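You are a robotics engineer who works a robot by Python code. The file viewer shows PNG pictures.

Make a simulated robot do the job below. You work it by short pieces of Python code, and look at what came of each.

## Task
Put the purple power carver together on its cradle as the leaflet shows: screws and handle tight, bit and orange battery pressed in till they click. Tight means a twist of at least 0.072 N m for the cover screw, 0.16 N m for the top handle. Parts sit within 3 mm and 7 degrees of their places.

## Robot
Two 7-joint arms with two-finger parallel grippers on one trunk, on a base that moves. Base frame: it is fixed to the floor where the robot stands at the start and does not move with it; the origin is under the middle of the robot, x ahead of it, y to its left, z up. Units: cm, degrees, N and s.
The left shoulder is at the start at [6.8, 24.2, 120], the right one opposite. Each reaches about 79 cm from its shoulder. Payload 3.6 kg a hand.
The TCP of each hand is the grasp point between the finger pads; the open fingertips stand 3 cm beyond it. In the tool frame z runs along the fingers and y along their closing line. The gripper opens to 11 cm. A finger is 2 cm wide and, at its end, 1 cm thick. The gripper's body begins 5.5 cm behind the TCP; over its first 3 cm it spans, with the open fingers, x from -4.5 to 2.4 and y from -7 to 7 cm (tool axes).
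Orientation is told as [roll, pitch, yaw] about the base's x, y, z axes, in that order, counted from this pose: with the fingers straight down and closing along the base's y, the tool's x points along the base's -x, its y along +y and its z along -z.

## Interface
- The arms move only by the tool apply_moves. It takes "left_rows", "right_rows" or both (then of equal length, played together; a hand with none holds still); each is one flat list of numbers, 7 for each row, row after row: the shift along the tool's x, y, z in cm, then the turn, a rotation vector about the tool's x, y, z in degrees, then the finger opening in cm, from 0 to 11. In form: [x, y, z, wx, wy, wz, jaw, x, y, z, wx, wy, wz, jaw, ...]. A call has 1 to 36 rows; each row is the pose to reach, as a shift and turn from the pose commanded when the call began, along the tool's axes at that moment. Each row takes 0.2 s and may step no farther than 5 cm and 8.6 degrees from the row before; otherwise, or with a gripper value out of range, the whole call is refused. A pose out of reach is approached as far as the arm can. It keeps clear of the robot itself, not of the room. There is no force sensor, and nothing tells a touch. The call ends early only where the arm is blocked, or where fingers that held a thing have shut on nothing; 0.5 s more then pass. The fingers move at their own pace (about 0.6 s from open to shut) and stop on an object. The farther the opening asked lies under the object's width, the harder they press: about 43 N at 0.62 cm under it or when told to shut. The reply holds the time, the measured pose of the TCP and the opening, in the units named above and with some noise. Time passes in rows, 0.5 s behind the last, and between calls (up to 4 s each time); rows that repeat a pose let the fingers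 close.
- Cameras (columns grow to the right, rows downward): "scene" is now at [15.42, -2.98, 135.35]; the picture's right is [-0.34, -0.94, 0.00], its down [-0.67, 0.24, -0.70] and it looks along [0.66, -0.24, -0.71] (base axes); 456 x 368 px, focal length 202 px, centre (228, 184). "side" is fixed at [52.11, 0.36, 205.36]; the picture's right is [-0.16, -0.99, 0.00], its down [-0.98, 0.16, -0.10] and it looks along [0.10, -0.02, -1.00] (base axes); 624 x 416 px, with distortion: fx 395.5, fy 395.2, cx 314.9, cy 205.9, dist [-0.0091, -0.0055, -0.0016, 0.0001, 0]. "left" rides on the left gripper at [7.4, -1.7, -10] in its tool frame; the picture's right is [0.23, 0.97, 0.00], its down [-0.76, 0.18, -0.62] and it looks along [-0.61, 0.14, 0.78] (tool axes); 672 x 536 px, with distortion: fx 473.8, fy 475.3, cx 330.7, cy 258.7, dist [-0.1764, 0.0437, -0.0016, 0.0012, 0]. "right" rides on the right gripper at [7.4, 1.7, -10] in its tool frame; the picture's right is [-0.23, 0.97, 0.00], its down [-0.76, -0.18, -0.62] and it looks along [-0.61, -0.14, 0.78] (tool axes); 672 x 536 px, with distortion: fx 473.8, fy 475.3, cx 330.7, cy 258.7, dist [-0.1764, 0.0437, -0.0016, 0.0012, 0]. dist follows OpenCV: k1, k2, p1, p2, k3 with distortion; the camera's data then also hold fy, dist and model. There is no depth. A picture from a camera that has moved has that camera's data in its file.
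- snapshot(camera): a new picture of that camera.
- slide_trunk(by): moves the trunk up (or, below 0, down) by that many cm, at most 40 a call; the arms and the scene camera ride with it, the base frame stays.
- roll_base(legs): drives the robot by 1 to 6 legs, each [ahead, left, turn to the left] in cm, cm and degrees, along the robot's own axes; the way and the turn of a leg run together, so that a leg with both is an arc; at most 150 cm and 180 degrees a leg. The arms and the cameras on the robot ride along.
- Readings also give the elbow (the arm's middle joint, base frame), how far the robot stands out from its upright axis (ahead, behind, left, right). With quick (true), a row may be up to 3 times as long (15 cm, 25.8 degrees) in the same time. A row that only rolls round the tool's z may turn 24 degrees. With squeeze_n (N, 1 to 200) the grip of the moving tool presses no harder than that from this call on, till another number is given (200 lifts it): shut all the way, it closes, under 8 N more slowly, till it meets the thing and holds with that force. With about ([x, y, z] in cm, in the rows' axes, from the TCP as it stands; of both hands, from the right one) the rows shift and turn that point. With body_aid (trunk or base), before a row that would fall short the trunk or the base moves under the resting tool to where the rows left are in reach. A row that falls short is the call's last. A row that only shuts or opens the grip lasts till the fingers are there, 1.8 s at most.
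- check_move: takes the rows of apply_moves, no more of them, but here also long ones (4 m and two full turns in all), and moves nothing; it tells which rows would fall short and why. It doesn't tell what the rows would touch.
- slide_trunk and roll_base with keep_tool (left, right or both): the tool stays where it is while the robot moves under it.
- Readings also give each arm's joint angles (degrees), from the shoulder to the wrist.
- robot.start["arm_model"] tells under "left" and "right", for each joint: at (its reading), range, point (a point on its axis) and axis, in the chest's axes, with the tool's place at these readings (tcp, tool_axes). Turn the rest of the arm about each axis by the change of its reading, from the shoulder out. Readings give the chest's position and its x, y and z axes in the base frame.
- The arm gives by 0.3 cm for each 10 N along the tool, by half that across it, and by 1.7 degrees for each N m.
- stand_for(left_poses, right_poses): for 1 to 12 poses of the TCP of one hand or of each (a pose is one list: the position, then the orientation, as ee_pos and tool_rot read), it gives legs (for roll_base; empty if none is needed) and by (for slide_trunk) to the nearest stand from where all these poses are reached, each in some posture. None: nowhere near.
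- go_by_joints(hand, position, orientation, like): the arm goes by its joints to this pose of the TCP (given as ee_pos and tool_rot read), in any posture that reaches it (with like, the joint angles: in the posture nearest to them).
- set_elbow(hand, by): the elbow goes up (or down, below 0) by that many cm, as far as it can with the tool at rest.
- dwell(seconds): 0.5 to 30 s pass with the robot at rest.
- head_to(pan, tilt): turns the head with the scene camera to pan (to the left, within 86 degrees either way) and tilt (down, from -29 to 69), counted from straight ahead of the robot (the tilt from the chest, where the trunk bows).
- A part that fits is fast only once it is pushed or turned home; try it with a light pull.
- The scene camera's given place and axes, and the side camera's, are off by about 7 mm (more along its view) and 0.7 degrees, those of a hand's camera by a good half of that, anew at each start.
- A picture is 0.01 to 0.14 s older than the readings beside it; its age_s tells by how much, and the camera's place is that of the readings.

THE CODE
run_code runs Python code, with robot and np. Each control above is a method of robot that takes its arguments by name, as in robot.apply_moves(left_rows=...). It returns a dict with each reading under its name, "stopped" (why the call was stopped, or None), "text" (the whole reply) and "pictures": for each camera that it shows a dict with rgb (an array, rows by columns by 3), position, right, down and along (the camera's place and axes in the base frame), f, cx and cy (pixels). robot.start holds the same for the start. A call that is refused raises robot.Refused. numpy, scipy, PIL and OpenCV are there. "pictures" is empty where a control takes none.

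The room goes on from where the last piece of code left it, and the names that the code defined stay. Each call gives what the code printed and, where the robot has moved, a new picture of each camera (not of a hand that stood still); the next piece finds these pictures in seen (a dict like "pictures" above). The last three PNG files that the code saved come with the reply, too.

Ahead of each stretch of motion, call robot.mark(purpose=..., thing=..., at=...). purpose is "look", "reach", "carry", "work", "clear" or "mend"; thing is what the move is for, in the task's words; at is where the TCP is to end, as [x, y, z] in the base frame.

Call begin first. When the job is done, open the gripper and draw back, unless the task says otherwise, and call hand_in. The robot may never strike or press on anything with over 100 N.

Request:
begin()

```text
The code runs in /workdir/runs/start0.
t: 0.0
left_ee_pos: [32.89, 11.54, 121.15]
left_tool_rot: [-0.1, 0.0, 0.0]
left_width: 11.01
left_joint angles: [124.1, 34.6, -77.4, 119.8, -101.8, 127.1, -133.9]
left_elbow: [30.8, 39.74, 132.87]
right_ee_pos: [32.21, -13.34, 120.29]
right_tool_rot: [0.0, 0.0, 0.0]
right_width: 11.01
right_joint angles: [127.1, 38.7, -81.3, 123.3, -97.8, 122.5, -133.2]
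right_elbow: [29.41, -41.78, 133.5]
trunk travel left (down, up): [-31.6, 44.7]
robot x, y, heading: [0.28, 0.03, -0.2]
stands out: [39.4, 27.0, 46.1, 47.9]
chest position: [4.89, -0.03, 120.27]
chest axes: [[0.991, 0.0, -0.1338], [0.0, 1.0, 0.0], [0.1338, 0.0, 0.991]]
head pan, tilt: [-20.0, 45.2]
at 0 s; pictures: scene, right, left, side
```

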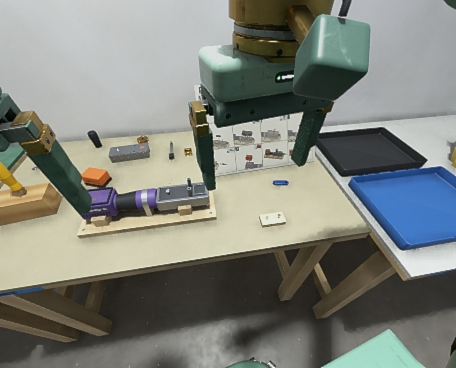

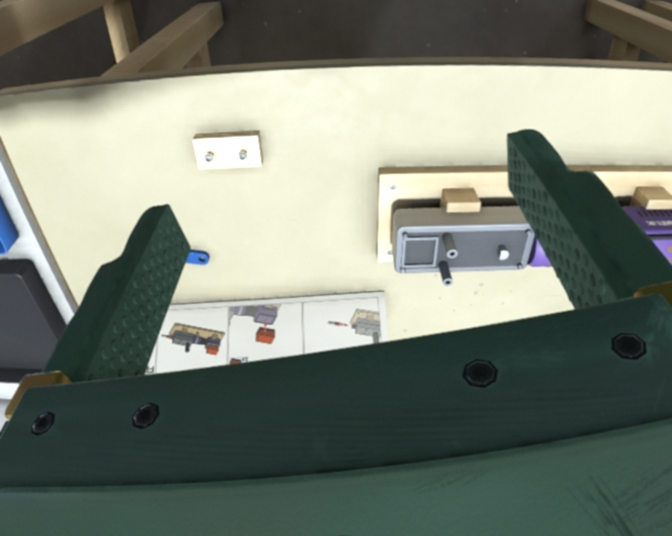

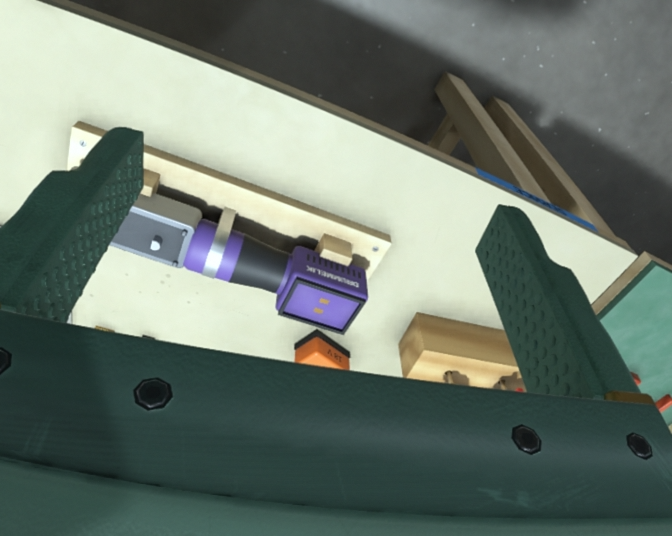

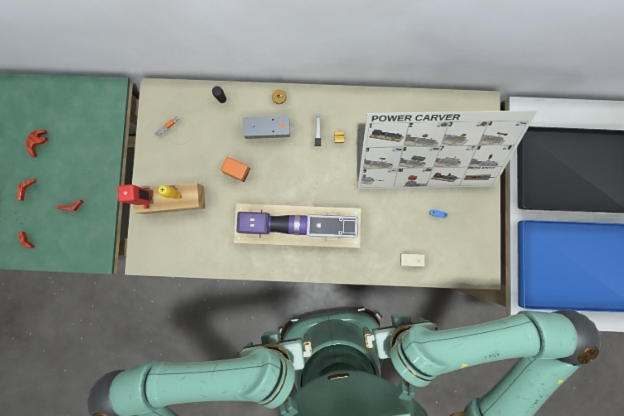

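```python
from PIL import Image
import cv2, json
print(robot.start.keys())
for k,v in robot.start.items():
    if k not in('pictures',): print(k, v)
P=robot.start['pictures']
for k,v in P.items():
    print(k,{a:b for a,b in v.items() if a!='rgb'})
def crop(pic,box,s,name):
    im=Image.fromarray(pic['rgb'] if isinstance(pic,dict) else pic).crop(box)
    im=im.resize((int(im.width*s),int(im.height*s)),Image.BICUBIC); im.save(name)
crop(P['side'],(345,100,545,200),6,'a.png')
crop(P['side'],(110,70,380,260),4,'b.png')
crop(P['scene'],(0,80,340,260),4,'c.png')
```

```text
dict_keys(['stopped', 'text', 't', 'left_ee_pos', 'left_tool_rot', 'left_width', 'left_joint angles', 'left_elbow', 'right_ee_pos', 'right_tool_rot', 'right_width', 'right_joint angles', 'right_elbow', 'trunk travel left (down, up)', 'robot x, y, heading', 'stands out', 'chest position', 'chest axes', 'head pan, tilt', 'pictures', 'arm_model'])
stopped None
text t: 0.0
left_ee_pos: [32.89, 11.54, 121.15]
left_tool_rot: [-0.1, 0.0, 0.0]
left_width: 11.01
left_joint angles: [124.1, 34.6, -77.4, 119.8, -101.8, 127.1, -133.9]
left_elbow: [30.8, 39.74, 132.87]
right_ee_pos: [32.21, -13.34, 120.29]
right_tool_rot: [0.0, 0.0, 0.0]
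right_width: 11.01
right_joint angles: [127.1, 38.7, -81.3, 123.3, -97.8, 122.5, -133.2]
right_elbow: [29.41, -41.78, 133.5]
trunk travel left (down, up): [-31.6, 44.7]
robot x, y, heading: [0.28, 0.03, -0.2]
stands out: [39.4, 27.0, 46.1, 47.9]
chest position: [4.89, -0.03, 120.27]
chest axes: [[0.991, 0.0, -0.1338], [0.0, 1.0, 0.0], [0.1338, 0.0, 0.991]]
head pan, tilt: [-20.0, 45.2]
t 0.0
left_ee_pos [32.89, 11.54, 121.15]
left_tool_rot [-0.1, 0.0, 0.0]
left_width 11.01
left_joint angles [124.1, 34.6, -77.4, 119.8, -101.8, 127.1, -133.9]
left_elbow [30.8, 39.74, 132.87]
right_ee_pos [32.21, -13.34, 120.29]
right_tool_rot [0.0, 0.0, 0.0]
right_width 11.01
right_joint angles [127.1, 38.7, -81.3, 123.3, -97.8, 122.5, -133.2]
right_elbow [29.41, -41.78, 133.5]
trunk travel left (down, up) [-31.6, 44.7]
robot x, y, heading [0.28, 0.03, -0.2]
stands out [39.4, 27.0, 46.1, 47.9]
chest position [4.89, -0.03, 120.27]
chest axes [[0.991, 0.0, -0.1338], [0.0, 1.0, 0.0], [0.1338, 0.0, 0.991]]
head pan, tilt [-20.0, 45.2]
arm_model {'left': {'at': [124.09, 34.59, -77.35, 119.77, -101.82, 127.09, -133.91], 'range': [[-66.0, 170.0], [-23.0, 147.0], [-147.0, 147.0], [2.0, 144.0], [-164.0, 164.0], [-164.0, 164.0], [-172.0, 172.0]], 'point': [[1.94, 17.37, 0.02], [1.94, 24.17, 0.02], [8.32, 29.49, 4.34], [24.18, 39.54, 15.86], [25.96, 30.79, 19.56], [25.04, 11.62, 23.44], [25.78, 11.62, 17.99]], 'axis': [[0.0, -1.0, 0.0], [-0.5609, 0.0, 0.8279], [-0.6816, -0.5677, -0.4617], [0.6502, -0.1803, -0.7381], [0.047, 0.9791, -0.1977], [0.551, 0.6013, 0.5787], [-0.1334, 0.0002, 0.9911]], 'slides': [False, False, False, False, False, False, False], 'tcp': [27.58, 11.61, 4.61], 'tool_axes': [[-0.9911, -0.001, -0.1334], [-0.0009, 1.0, -0.0003], [0.1334, -0.0002, -0.9911]]}, 'right': {'at': [127.15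, 38.7, -81.33, 123.31, -97.79, 122.49, -133.2], 'range': [[-66.0, 170.0], [-23.0, 147.0], [-147.0, 147.0], [2.0, 144.0], [-164.0, 164.0], [-164.0, 164.0], [-172.0, 172.0]], 'point': [[1.94, -17.37, 0.02], [1.94, -24.17, 0.02], [7.76, -30.02, 4.43], [22.51, -41.43, 16.17], [24.61, -32.61, 19.53], [24.5, -13.26, 22.53], [25.23, -13.26, 17.08]], 'axis': [[0.0, -1.0, 0.0], [0.6043, 0.0, -0.7968], [0.6218, -0.6253, 0.4716], [-0.6725, -0.1176, 0.7307], [-0.006, 0.9881, 0.1535], [-0.5591, 0.5928, -0.5797], [0.1333, 0.0003, -0.9911]], 'slides': [False, False, False, False, False, False, False], 'tcp': [27.03, -13.25, 3.7], 'tool_axes': [[-0.9911, -0.0002, -0.1333], [-0.0002, 1.0, 0.0003], [0.1333, 0.0003, -0.9911]]}}
scene {'position': array([ 15.42,  -2.98, 135.35]), 'right': array([-3.426e-01, -9.395e-01,  2.000e-04]), 'down': array([-0.6669,  0.2431, -0.7044]), 'along': array([ 0.6618, -0.2414, -0.7098]), 'f': 202.3, 'cx': 228.0, 'cy': 184.0, 'age_s': 0.04}
right {'position': array([ 24.75, -11.62, 130.32]), 'right': array([ 0.2265,  0.974 , -0.    ]), 'down': array([ 0.7621, -0.1773,  0.6227]), 'along': array([ 0.6065, -0.1411, -0.7825]), 'f': 473.8, 'cx': 330.7, 'cy': 258.7, 'fy': 475.3, 'dist': array([-0.1764,  0.0437, -0.0016,  0.0012,  0.    ]), 'model': 'radial', 'age_s': 0.026}
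left {'position': array([ 25.49,  10.  , 131.24]), 'right': array([-2.290e-01,  9.734e-01, -3.000e-04]), 'down': array([0.7617, 0.1793, 0.6226]), 'along': array([ 0.6062,  0.1424, -0.7825]), 'f': 473.8, 'cx': 330.7, 'cy': 258.7, 'fy': 475.3, 'dist': array([-0.1764,  0.0437, -0.0016,  0.0012,  0.    ]), 'model': 'radial', 'age_s': 0.049}
side {'position': array([ 52.11,   0.36, 205.36]), 'right': array([-0.159 , -0.9873,  0.    ]), 'down': array([-0.9825,  0.1582, -0.0985]), 'along': array([ 0.0973, -0.0157, -0.9951]), 'f': 395.5, 'cx': 314.9, 'cy': 205.9, 'fy': 395.2, 'dist': array([-0.0091, -0.0055, -0.0016,  0.0001,  0.    ]), 'model': 'radial', 'age_s': 0.035}
at 0 s; pictures: a.png, b.png, c.png
```

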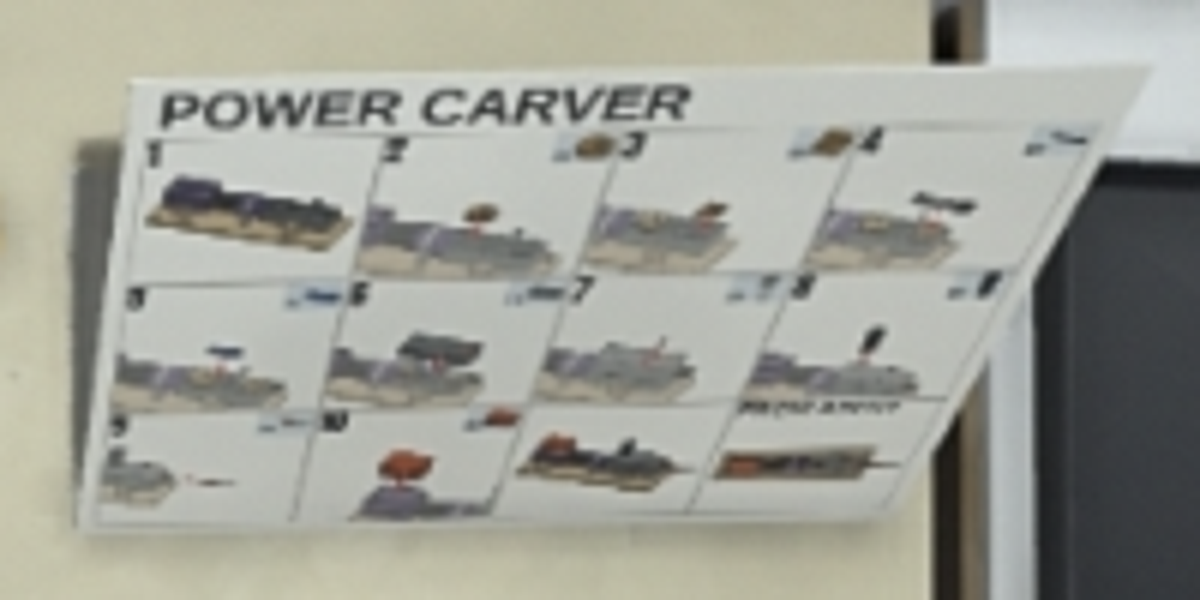

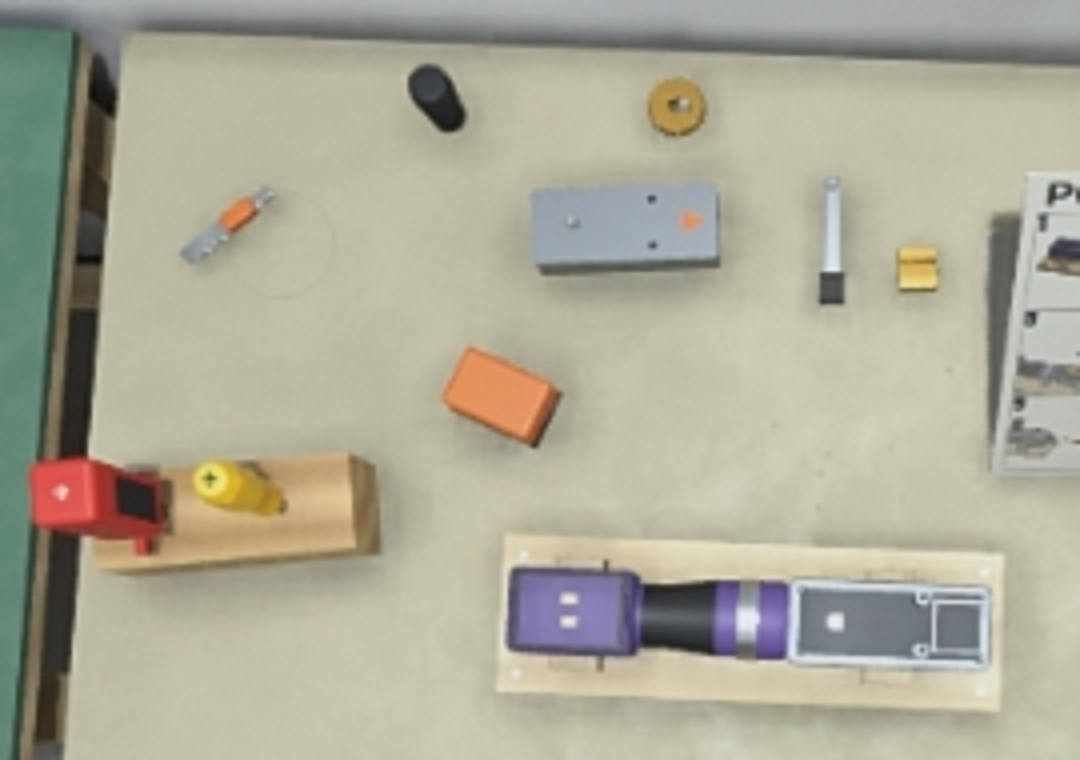

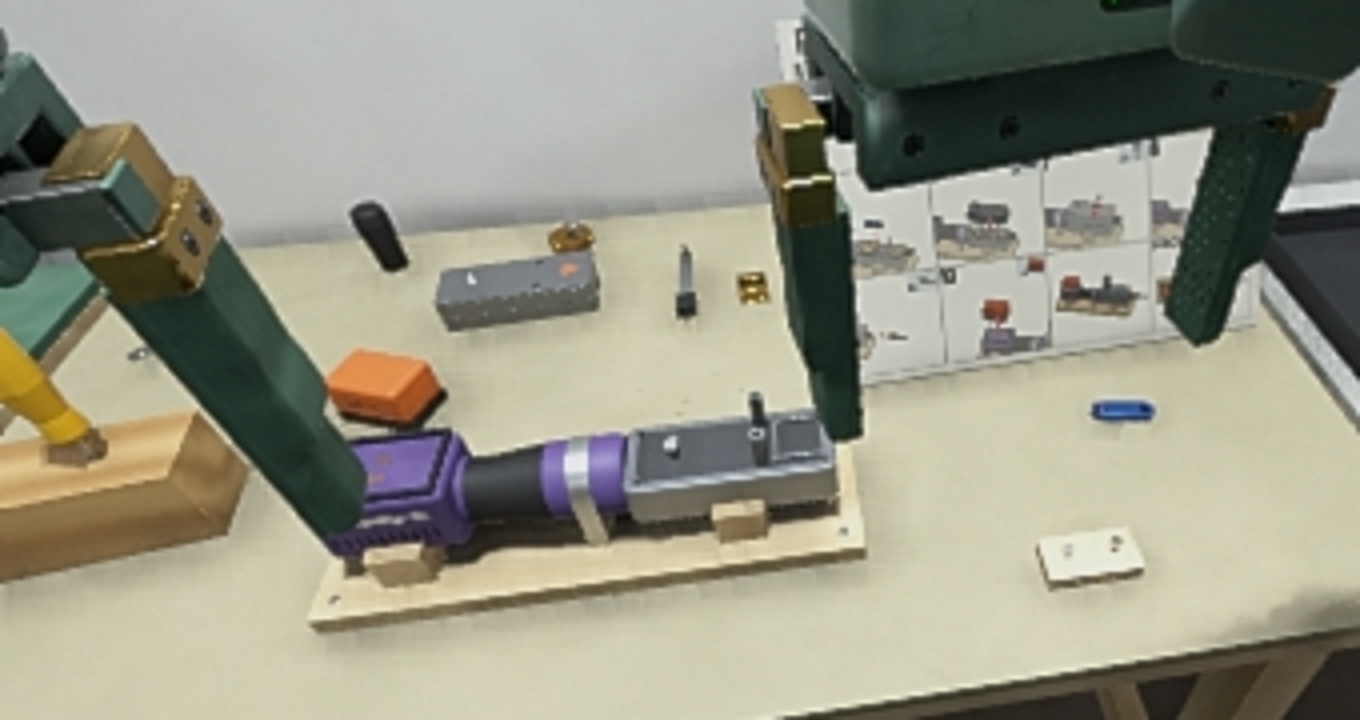

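```python
import time
from scipy.spatial.transform import Rotation as Rot
def Kof(p):
    return np.array([[p['f'],0,p['cx']],[0,p.get('fy',p['f']),p['cy']],[0,0,1.]]), np.array(p.get('dist',np.zeros(5)),float)
def Rof(p):
    M=np.array([p['right'],p['down'],p['along']],float)
    u,s,vt=np.linalg.svd(M); return u@vt
def ray(p,uv):
    K,d=Kof(p)
    n=cv2.undistortPointsIter(np.array([[uv]],float),K,d,None,None,(cv2.TERM_CRITERIA_COUNT|cv2.TERM_CRITERIA_EPS,50,1e-9))[0,0]
    v=Rof(p).T@np.array([n[0],n[1],1.]); return np.array(p['position'],float), v/np.linalg.norm(v)
def proj(p,X):
    K,d=Kof(p); X=np.atleast_2d(np.array(X,float))
    c=(X-np.array(p['position']))@Rof(p).T
    return cv2.projectPoints(c,np.zeros(3),np.zeros(3),K,d)[0][:,0]
def onz(p,uv,z):
    o,v=ray(p,uv); return o+v*(z-o[2])/v[2]
def tri(obs):
    A=np.zeros((3,3));b=np.zeros(3);L=[]
    for p,uv in obs:
        o,v=ray(p,uv);M=np.eye(3)-np.outer(v,v);A+=M;b+=M@o;L.append((o,M))
    X=np.linalg.solve(A,b)
    return X,[round(float(np.linalg.norm(M@(X-o))),2) for o,M in L]
def avgsnap(cam,n=6):
    ims=[];ps=[]
    for i in range(n):
        r=robot.snapshot(camera=cam); p=r['pictures'][cam]; ims.append(p['rgb'].astype(float)); ps.append(p)
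    q=dict(p); q['rgb']=np.clip(np.mean(ims,0)+.5,0,255).astype(np.uint8)
    for k in('position','right','down','along'): q[k]=np.mean([x[k] for x in ps],0)
    q['r']={k:v for k,v in r.items() if k not in('pictures','text')}
    return q
np.set_printoptions(precision=2,suppress=True)
S0={c:avgsnap(c,6) for c in('side','scene','left','right')}
print(S0['right']['r'])
def gcrop(pic,box,s,name,step=10):
    from PIL import ImageDraw
    im=Image.fromarray(pic['rgb'] if isinstance(pic,dict) else pic).crop(box)
    im=im.resize((int(im.width*s),int(im.height*s)),Image.BICUBIC)
    d=ImageDraw.Draw(im)
    for x in range(-(-box[0]//step)*step,box[2],step):
        X=(x-box[0]+.5)*s; d.line([(X,0),(X,8)],fill=(255,0,0)); d.text((X+2,8),str(x),fill=(255,0,0))
        for y in range(-(-box[1]//step)*step,box[3],step):
            Y=(y-box[1]+.5)*s; d.rectangle([X-.5,Y-.5,X+.5,Y+.5],fill=(255,0,0))
    for y in range(-(-box[1]//step)*step,box[3],step):
        Y=(y-box[1]+.5)*s; d.line([(0,Y),(8,Y)],fill=(255,0,0)); d.text((10,Y-5),str(y),fill=(255,0,0))
    im.save(name)
gcrop(S0['right'],(360,150,560,300),6,'a.png')
gcrop(S0['right'],(140,110,400,380),4,'b.png',20)
gcrop(S0['side'],(220,190,460,280),6,'c.png')
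```

```text
{'stopped': None, 'taken': ''}
at 0 s; pictures: a.png, b.png, c.png
```

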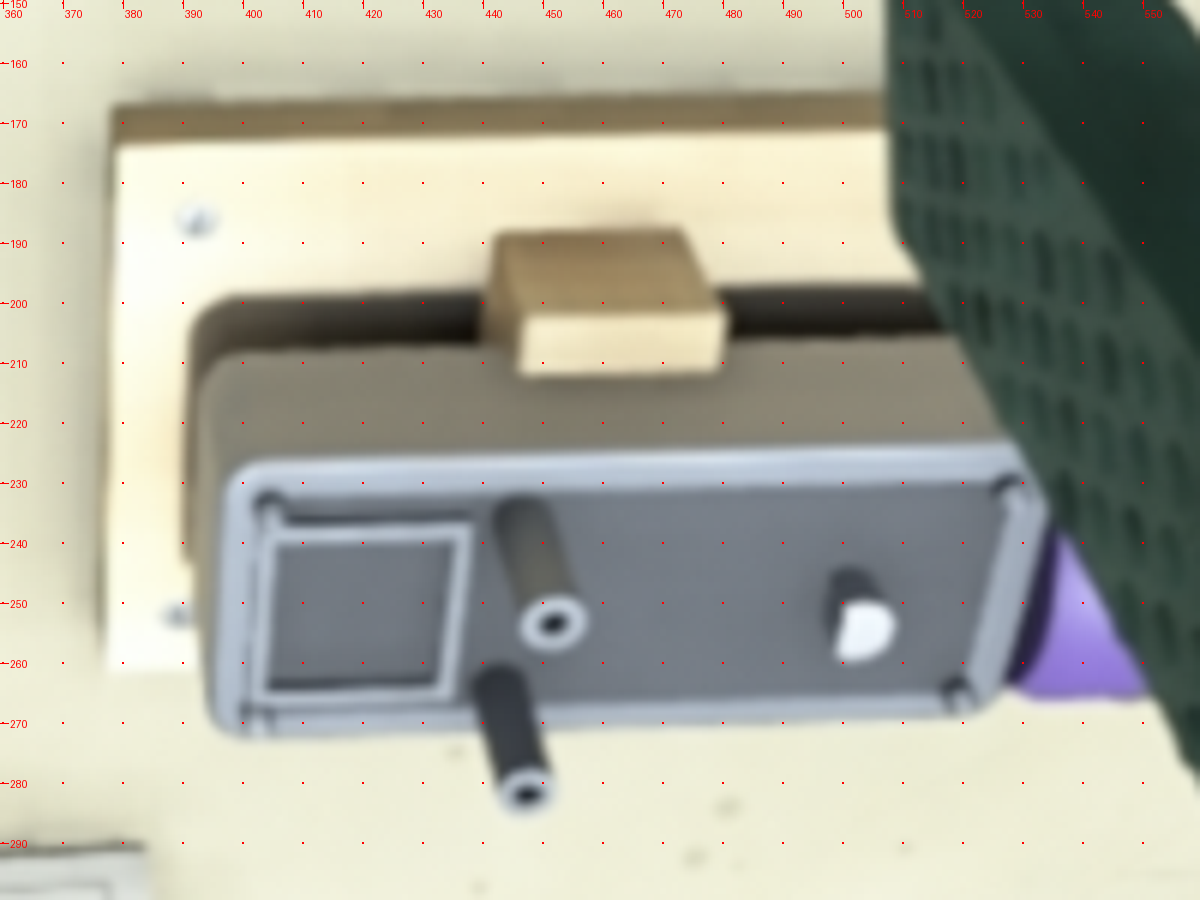

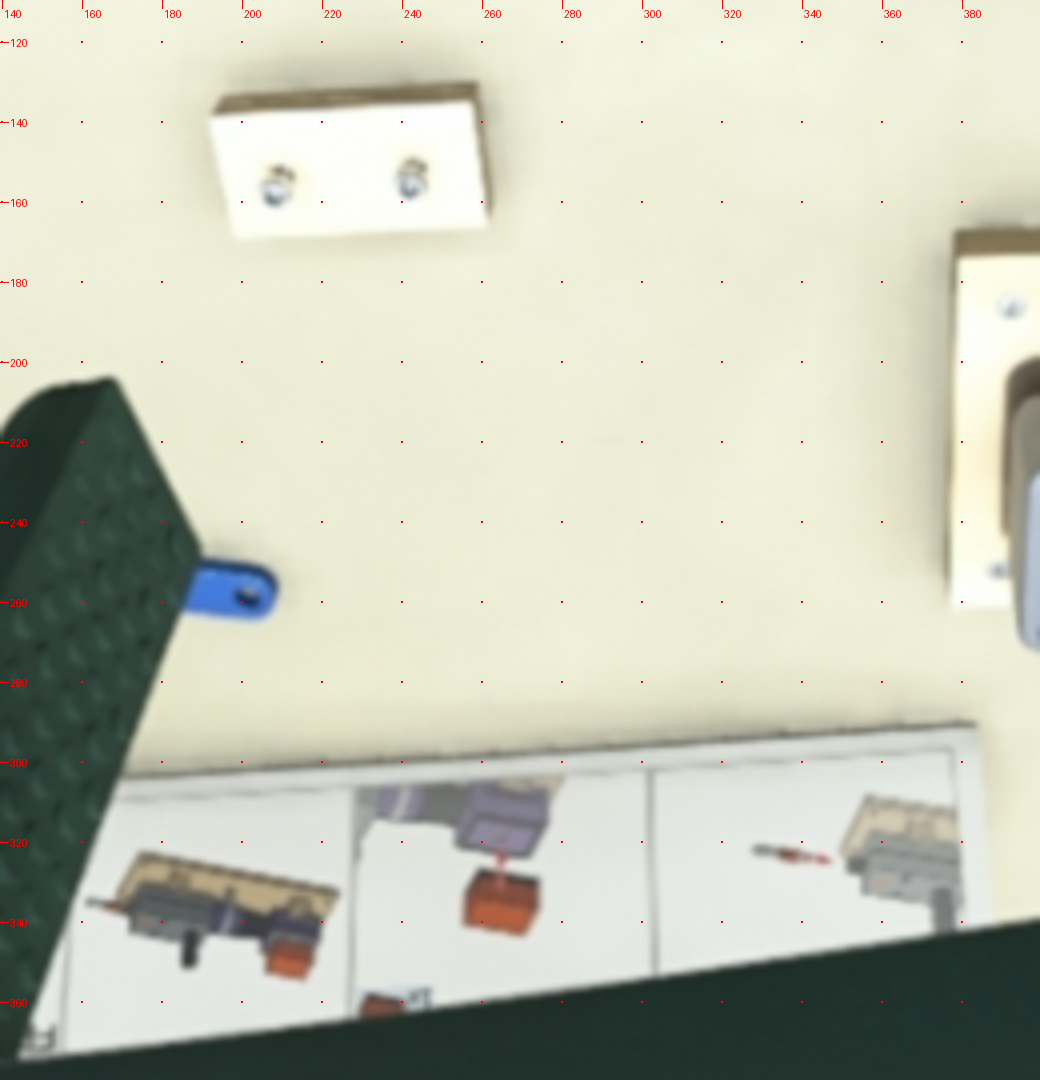

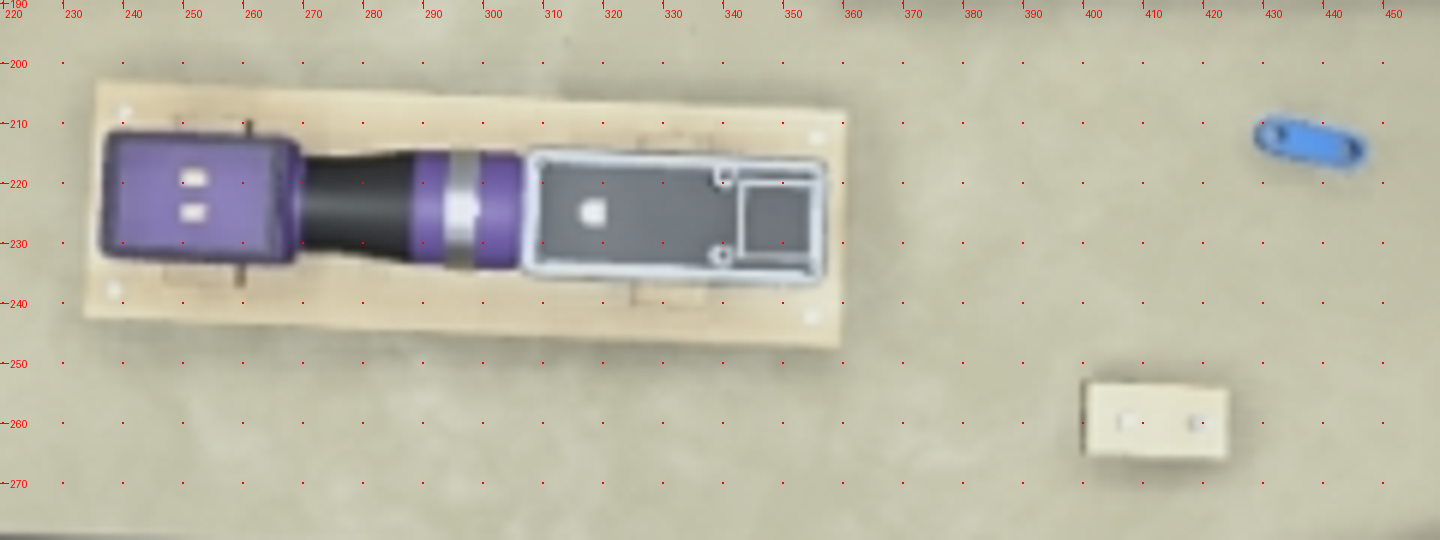

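```python
s,r_,l_,sc=S0['side'],S0['right'],S0['left'],S0['scene']
for n,a,b in [('post near',(339.6,232),(451.7,253.3)),('post far',(340.2,218.5),(447.3,281.8)),('shaft',(318.3,224.8),(503.5,254)),('plate screw near',(354.7,242),(392.3,186.2)),('plate screw far',(355.6,212.3),(389.3,252)),
  ('screw1',(407.3,259.5),(242.3,155.5)),('screw2',(419.3,260),(208.3,157.5)),('link hole',(432,211.8),(201.3,258.5)),('block corner',(424,266),(192,138)),('plate corner',(359.5,247.5),(379,173.5))]:
    print(n,*tri([(s,a),(r_,b)]))
gcrop(S0['left'],(60,100,420,380),4,'a.png',20)
gcrop(S0['side'],(200,75,360,190),8,'b.png')
gcrop(S0['side'],(105,100,225,225),8,'c.png')
```

```text
post near [54.52 -6.79 94.6 ] [0.26, 0.26]
post far [58.23 -7.52 94.48] [0.32, 0.32]
shaft [57.51 -1.21 92.65] [0.32, 0.32]
plate screw near [ 51.03 -11.27  86.02] [0.34, 0.34]
plate screw far [ 59.85 -13.    85.91] [0.39, 0.39]
screw1 [ 43.54 -25.7   86.58] [0.44, 0.44]
screw2 [ 42.87 -29.22  86.56] [0.44, 0.44]
link hole [ 56.55 -36.24  84.45] [0.51, 0.51]
block corner [ 40.81 -30.56  85.37] [0.47, 0.47]
plate corner [ 49.18 -12.41  86.04] [0.34, 0.34]
at 0 s; pictures: a.png, b.png, c.png
```

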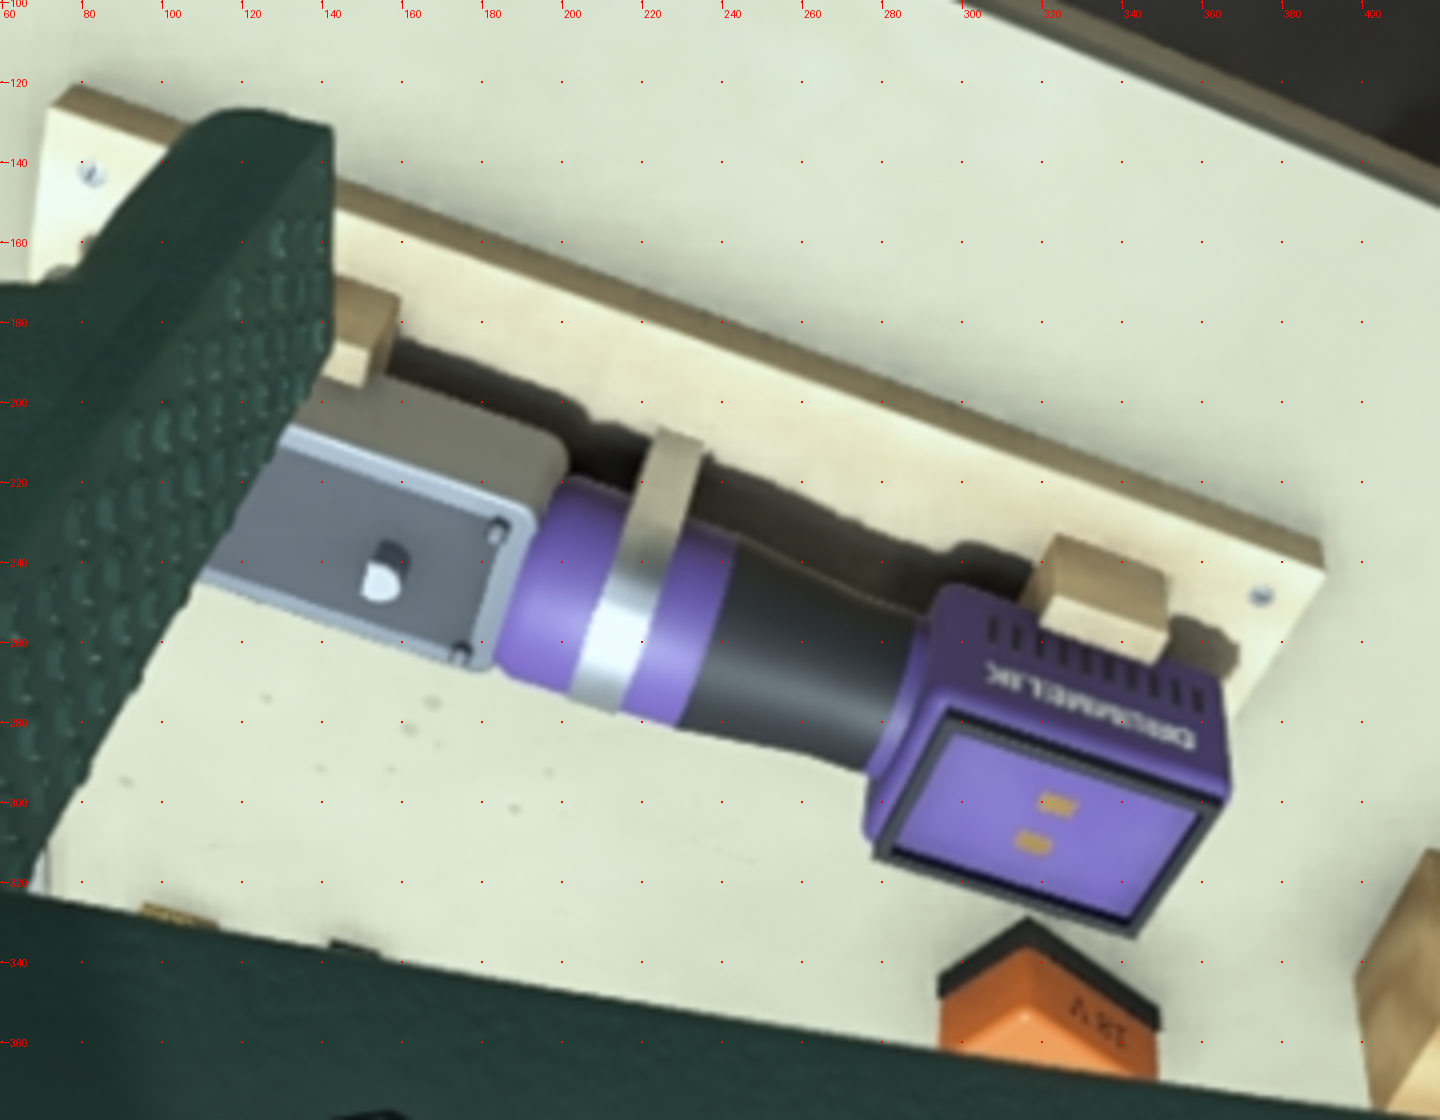

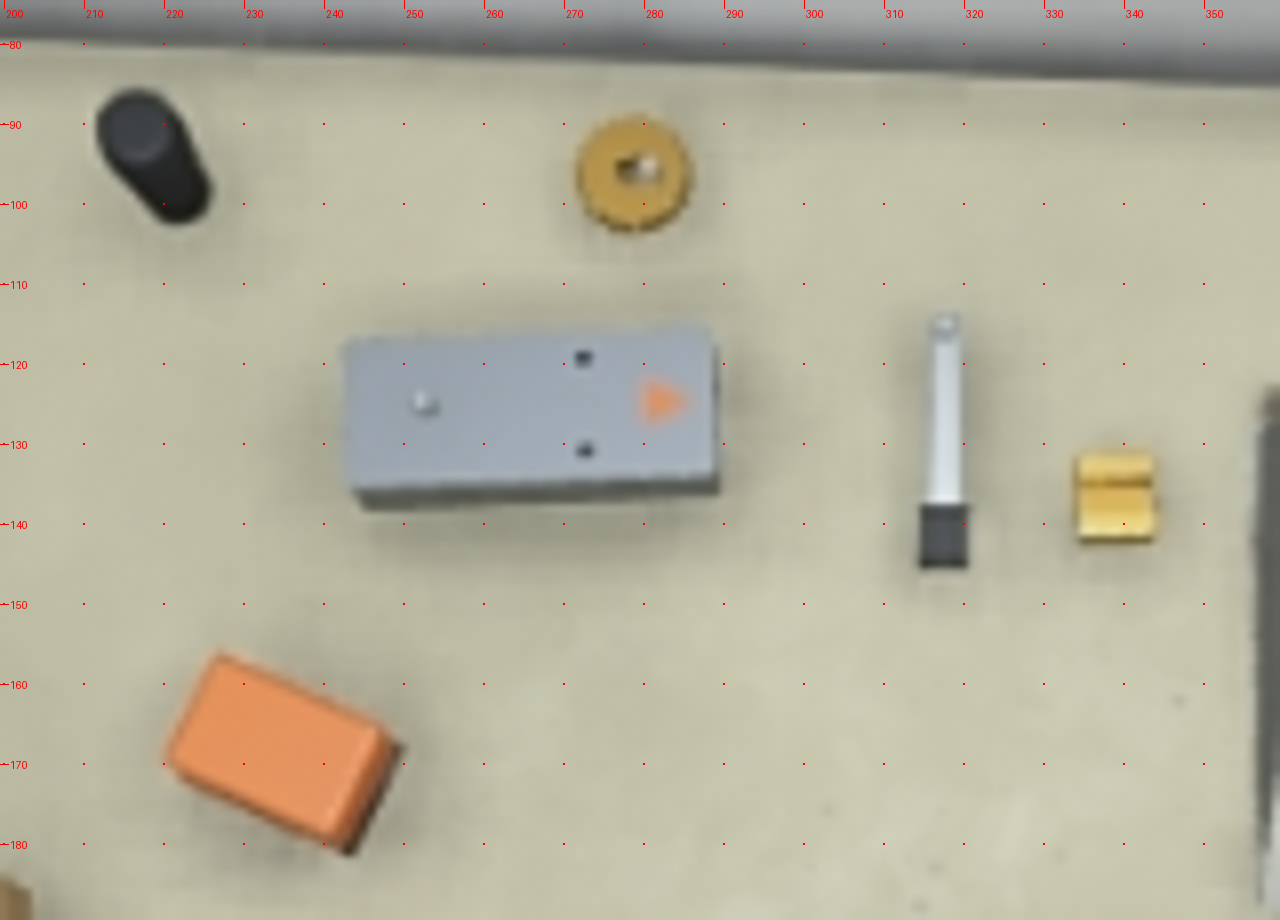

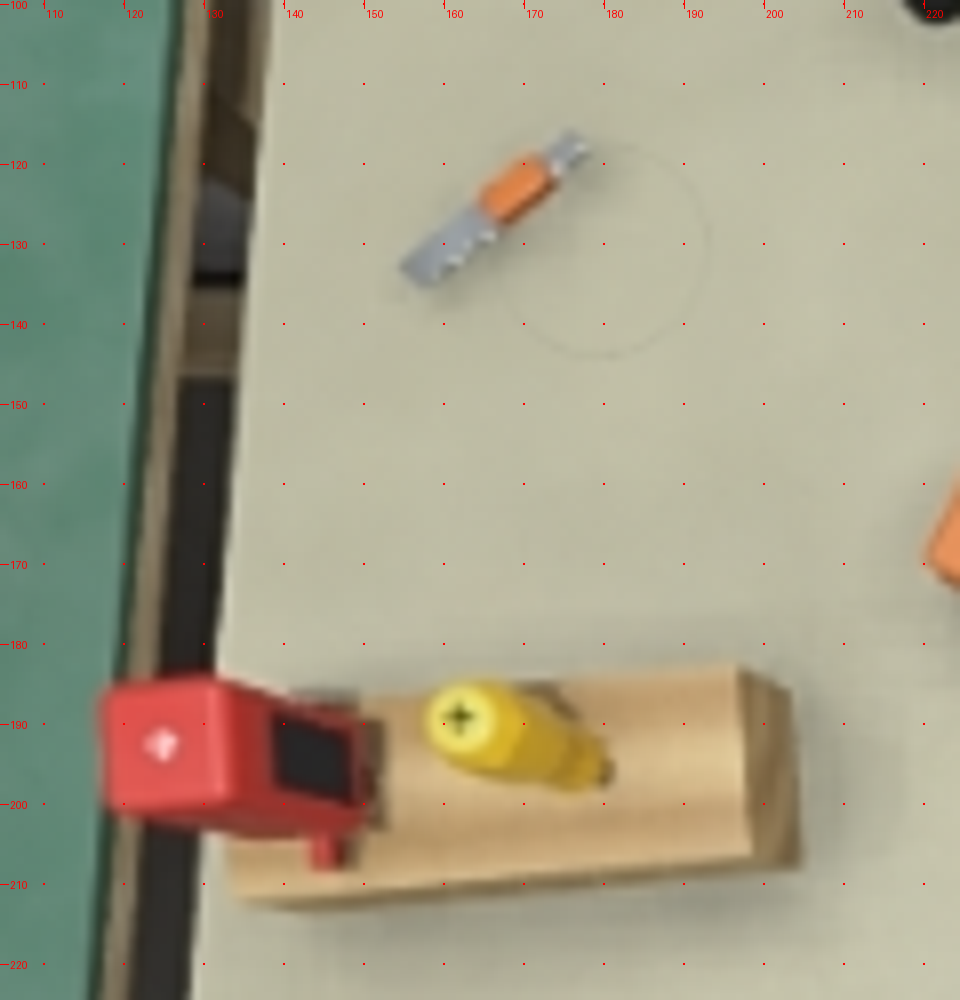

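```python
for n,uv,z in [('gear',(278.7,96),85),('handle',(221.5,98.5),84),('cover',(266,125.5),87),('ram pin',(317.7,115),85),('ram chuck',(317.4,141.5),85.5),('guide',(338.8,136.5),85),('batt',(234,168),88),('bit',(169,123),85),('yellow',(177,195),92),('red',(146,196),92),('link',(438,213),84.5),
  ('edgeL',(125,274.5),84),('edgeR',(500,289),84),('farL',(142,78),84),('farR',(499,91),84),('leaf BL',(358,188),84),('leaf BR',(493,186.5),84),('base front',(335,308),25),('battseat',(251.5,222),94)]:
    print(n,onz(s,uv,z))
for n,a,b in [('shaft',(318.3,224.8),(154.8,245)),('pl screw',(354.7,242),(82.3,142.8)),('pl screw L',(238.5,237.7),(374.8,248.3)),('contact',(251.7,224.8),(323.6,300.7)),('contact2',(251.8,219),(317.7,310))]:
    print(n,*tri([(s,a),(l_,b)]))
print(*tri([(r_,(503.5,254)),(l_,(154.8,245))]))
print(*tri([(r_,(392.3,186.2)),(l_,(82.3,142.8))]))
def sf(**k):
    try:
        r=robot.stand_for(**k); print(r['text'] if r else r)
    except Exception as e: print('EXC',e)
sf(left_poses=[[100,4,88,0,0,0]])
sf(right_poses=[[100,4,88,0,0,0]])
sf(left_poses=[[100,4,88,0,0,0],[57.5,-1,95,0,0,0]])
sf(right_poses=[[100,4,88,0,0,0],[57.5,-1,95,0,0,0]])
sf(left_poses=[[100,4,88,0,-30,0],[57.5,-1,95,0,-30,0]])
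```

```text
gear [99.98  4.18 85.  ]
handle [102.46  22.24  84.  ]
cover [90.55  9.37 87.  ]
ram pin [91.96 -6.95 85.  ]
ram chuck [83.48 -5.48 85.5 ]
guide [ 84.13 -12.33  85.  ]
batt [78.78 20.74 88.  ]
bit [96.83 39.37 85.  ]
yellow [72.64 37.44 92.  ]
red [73.77 46.36 92.  ]
link [ 55.74 -38.48  84.5 ]
edgeL [52.39 58.82 84.  ]
edgeR [ 30.  -52.9  84. ]
farL [113.23  46.43  84.  ]
farR [ 90.9  -65.22  84.  ]
leaf BL [ 67.35 -15.62  84.  ]
leaf BR [ 61.12 -57.09  84.  ]
base front [22.93 -4.05 25.  ]
battseat [61.33 16.98 94.  ]
shaft [57.66 -1.37 92.8 ] [0.15, 0.15]
pl screw [ 51.14 -11.52  86.08] [0.08, 0.08]
pl screw L [57.91 22.91 85.82] [0.16, 0.16]
contact [60.56 17.27 93.55] [0.17, 0.17]
contact2 [62.2  16.99 93.45] [0.14, 0.14]
[57.11 -1.06 93.25] [0.17, 0.17]
[ 50.49 -10.96  87.04] [0.13, 0.13]
legs: [[30.0, 0.0, 0.0], [0.0, 0.0, -60.0]]
by: 0.0
legs: [[30.0, 7.5, 0.0], [0.0, 0.0, 60.0]]
by: 0.0
legs: [[30.0, 22.5, 0.0], [0.0, 0.0, -60.0]]
by: 0.0
legs: [[30.0, 30.0, 0.0], [0.0, 0.0, 60.0]]
by: 0.0
legs: [[22.5, 7.5, 0.0], [0.0, 0.0, -30.0]]
by: -10.0
at 0 s; pictures: scene, side
```

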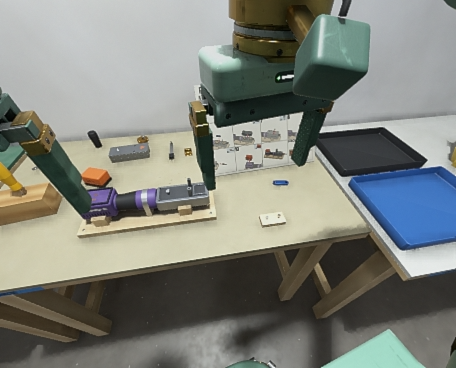

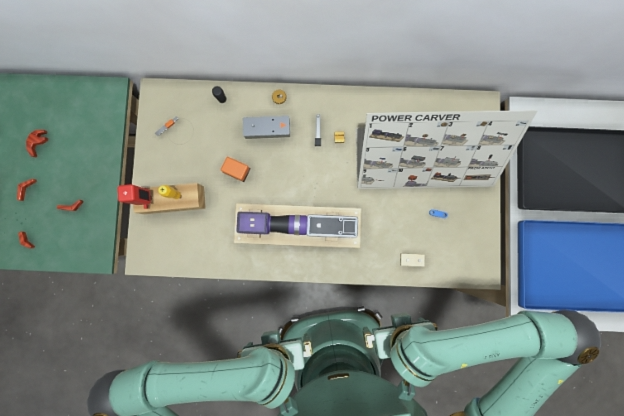

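```python
gcrop(S0['side'],(200,270,480,416),5,'a.png')
gcrop(S0['scene'],(0,200,456,368),3,'b.png',20)
print(*tri([(s,(335,308)),(sc,(250,360))]))
AM=robot.start['arm_model']
def fk(hand,q,all_=False):
    m=AM[hand]; R=np.eye(3); t=np.zeros(3); pts=[]
    for i in range(7):
        a=np.array(m['axis'][i]);a=a/np.linalg.norm(a); p=np.array(m['point'][i])
        pts.append(R@p+t)
        Ri=Rot.from_rotvec(a*np.radians(q[i]-m['at'][i])).as_matrix()
        t=R@(p-Ri@p)+t; R=R@Ri
    T=R@np.array(m['tcp'])+t; A=R@np.array(m['tool_axes']).T
    return (T,A,pts) if all_ else (T,A)
R0=np.diag([-1.,1,-1])
def RfromRPY(rpy): return Rot.from_euler('xyz',rpy,degrees=True).as_matrix()@R0
def RPYfromR(R): return Rot.from_matrix(R@R0.T).as_euler('xyz',degrees=True)
for h in('left','right'):
    print(fk(h,[0,0,0,2,0,0,0],True))
for p in [(30,0),(20,-20),(20,30),(100,330),(285,298),(318,315)]:
    pass
for uv in [(108,333),(75,341),(283,299),(318,316)]: print(uv,onz(sc,uv,0))
print([m for m in dir(robot) if not m.startswith('_')])
```

```text
[21.   -8.99 25.29] [5.31, 5.31]
(array([  3.64,  24.15, -79.05]), array([[-1.  , -0.  ,  0.04],
       [-0.  ,  1.  , -0.  ],
       [-0.04, -0.  , -1.  ]]), [array([ 1.94, 17.37,  0.02]), array([ 1.94, 24.17,  0.02]), array([ 1.94, 24.18, -9.34]), array([  4.87,  24.18, -31.18]), array([  2.28,  24.18, -40.49]), array([  2.97,  24.17, -60.06]), array([  3.16,  24.16, -65.55])])
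(array([  3.66, -24.18, -79.05]), array([[-1.  ,  0.  ,  0.04],
       [ 0.  ,  1.  , -0.  ],
       [-0.04, -0.  , -1.  ]]), [array([  1.94, -17.37,   0.02]), array([  1.94, -24.17,   0.02]), array([  1.94, -24.17,  -9.34]), array([  4.87, -24.17, -31.18]), array([  2.28, -24.18, -40.49]), array([  2.98, -24.18, -60.06]), array([  3.18, -24.18, -65.56])])
(108, 333) [56.59 51.53  0.  ]
(75, 341) [58.86 67.87  0.  ]
(283, 299) [ 38.52 -46.71   0.  ]
(318, 316) [ 24.01 -60.94   0.  ]
['Refused', 'start']
at 0 s; pictures: a.png, b.png
```

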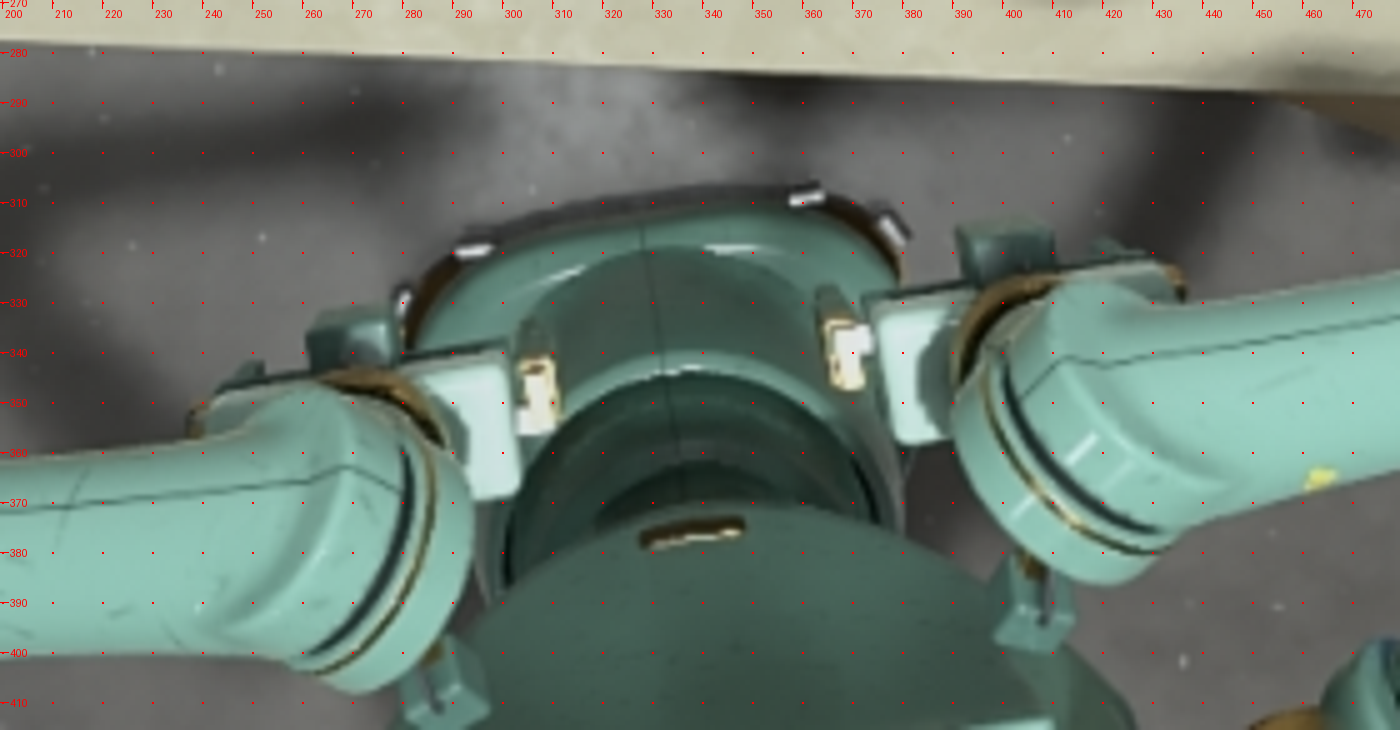

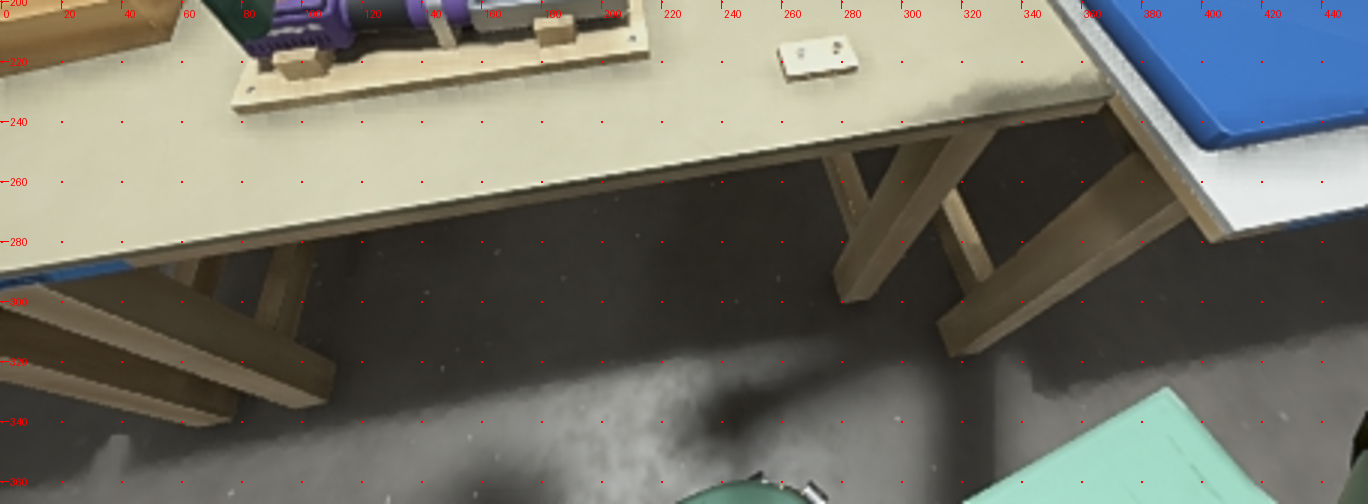

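```python
for x in (75,80,85,90,95,105,110,120):
    print(x,end=' '); sf(left_poses=[[x,15,88,0,0,0]])
print('all')
sf(left_poses=[[100,4,87.5,0,0,-11],[102.5,22,91,0,0,-11],[97,39,87.5,0,0,-60],[84,-12,87.5,0,0,-101],[57.5,-1,95,0,0,-11]],right_poses=[[55.7,-38,87.5,0,0,79],[57,-4,95,0,0,79]])
print(*tri([(s,(367,113)),(sc,(194.5,86))]))
print(*tri([(s,(361,309)),(sc,(252,358))]),*tri([(s,(378,314)),(sc,(272,363))]))
print(onz(s,(537,111),110))
```

```text
75 legs: [[22.5, -7.5, 0.0]]
by: 0.0
80 legs: [[30.0, 0.0, 0.0]]
by: 0.0
85 legs: [[22.5, 7.5, 0.0], [0.0, 0.0, -15.0]]
by: -10.0
90 legs: [[30.0, -7.5, 0.0], [0.0, 0.0, -15.0]]
by: 0.0
95 legs: [[30.0, 0.0, 0.0], [0.0, 0.0, -30.0]]
by: 0.0
105 legs: [[30.0, 7.5, 0.0], [0.0, 0.0, -60.0]]
by: 0.0
110 legs: [[30.0, 7.5, 0.0], [0.0, 0.0, -60.0]]
by: 0.0
120 legs: None
by: None
all
legs: None
by: None
[ 81.69 -16.57 111.96] [0.64, 0.64]
[ 19.61 -15.85  18.99] [0.15, 0.15] [ 15.16 -23.97  14.13] [0.01, 0.01]
[ 76.04 -59.51 110.  ]
at 0 s; pictures: scene, side
```

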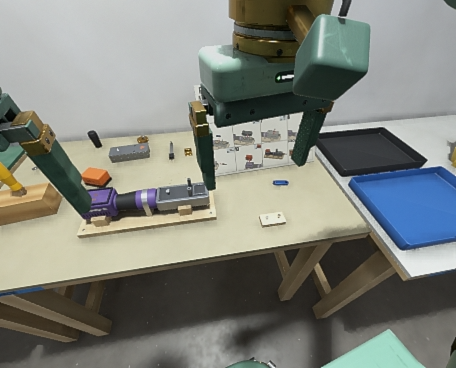

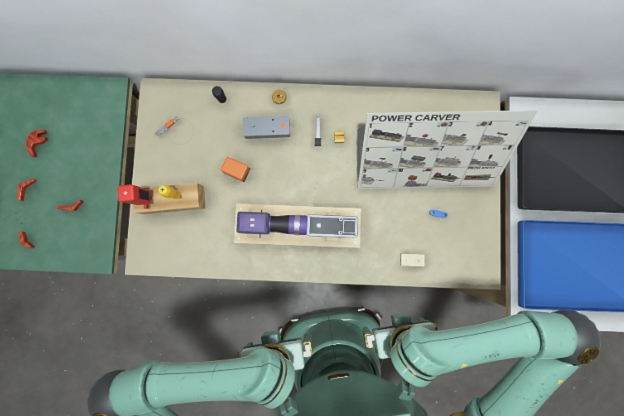

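```python
np.set_printoptions(precision=4,suppress=True)
for c in('left','right'):
    for i in range(4):
        r=robot.snapshot(camera=c);p=r['pictures'][c];print(c,p['position'],p['right'],p['down'],p['along'])
print(r['text'])
np.set_printoptions(precision=2,suppress=True)
r=robot.check_move(left_rows=[0,0,0,0,0,0,11]);print(r)
r=robot.check_move(left_rows=[-20,0,20,0,0,0,11,-20,0,20,0,0,60,11,-20,0,20,0,0,120,11]);print(r['text'])
gcrop(S0['side'],(380,270,624,416),4,'a.png',20)
```

```text
left [ 25.49  10.   131.24] [-0.229   0.9734 -0.0003] [0.7617 0.1793 0.6226] [ 0.6062  0.1424 -0.7825]
left [ 25.49  10.   131.24] [-0.229   0.9734 -0.0003] [0.7617 0.1793 0.6226] [ 0.6062  0.1424 -0.7825]
left [ 25.49  10.   131.24] [-0.229   0.9734 -0.0003] [0.7617 0.1793 0.6226] [ 0.6062  0.1424 -0.7825]
left [ 25.49  10.   131.24] [-0.229   0.9734 -0.0003] [0.7617 0.1793 0.6226] [ 0.6062  0.1424 -0.7825]
right [ 24.75 -11.62 130.32] [ 0.2265  0.974  -0.    ] [ 0.7621 -0.1773  0.6227] [ 0.6065 -0.1411 -0.7825]
right [ 24.75 -11.62 130.32] [ 0.2265  0.974  -0.    ] [ 0.7621 -0.1773  0.6227] [ 0.6065 -0.1411 -0.7825]
right [ 24.75 -11.62 130.32] [ 0.2265  0.974  -0.    ] [ 0.7621 -0.1773  0.6227] [ 0.6065 -0.1411 -0.7825]
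right [ 24.75 -11.62 130.32] [ 0.2265  0.974  -0.    ] [ 0.7621 -0.1773  0.6227] [ 0.6065 -0.1411 -0.7825]
taken
{'stopped': None, 'text': 'every row is in reach', 'every row is in reach': '', 'pictures': {}}
left hand would fall short: row 2, 3 (row 2: joint 7 at its end (1 is at the shoulder); short by 0.1 cm and 35.0 degrees; another posture of the arm reaches the last pose; with body_aid the robot looks for a place from which the rows are in reach)
at 0 s; pictures: scene, side, a.png
```

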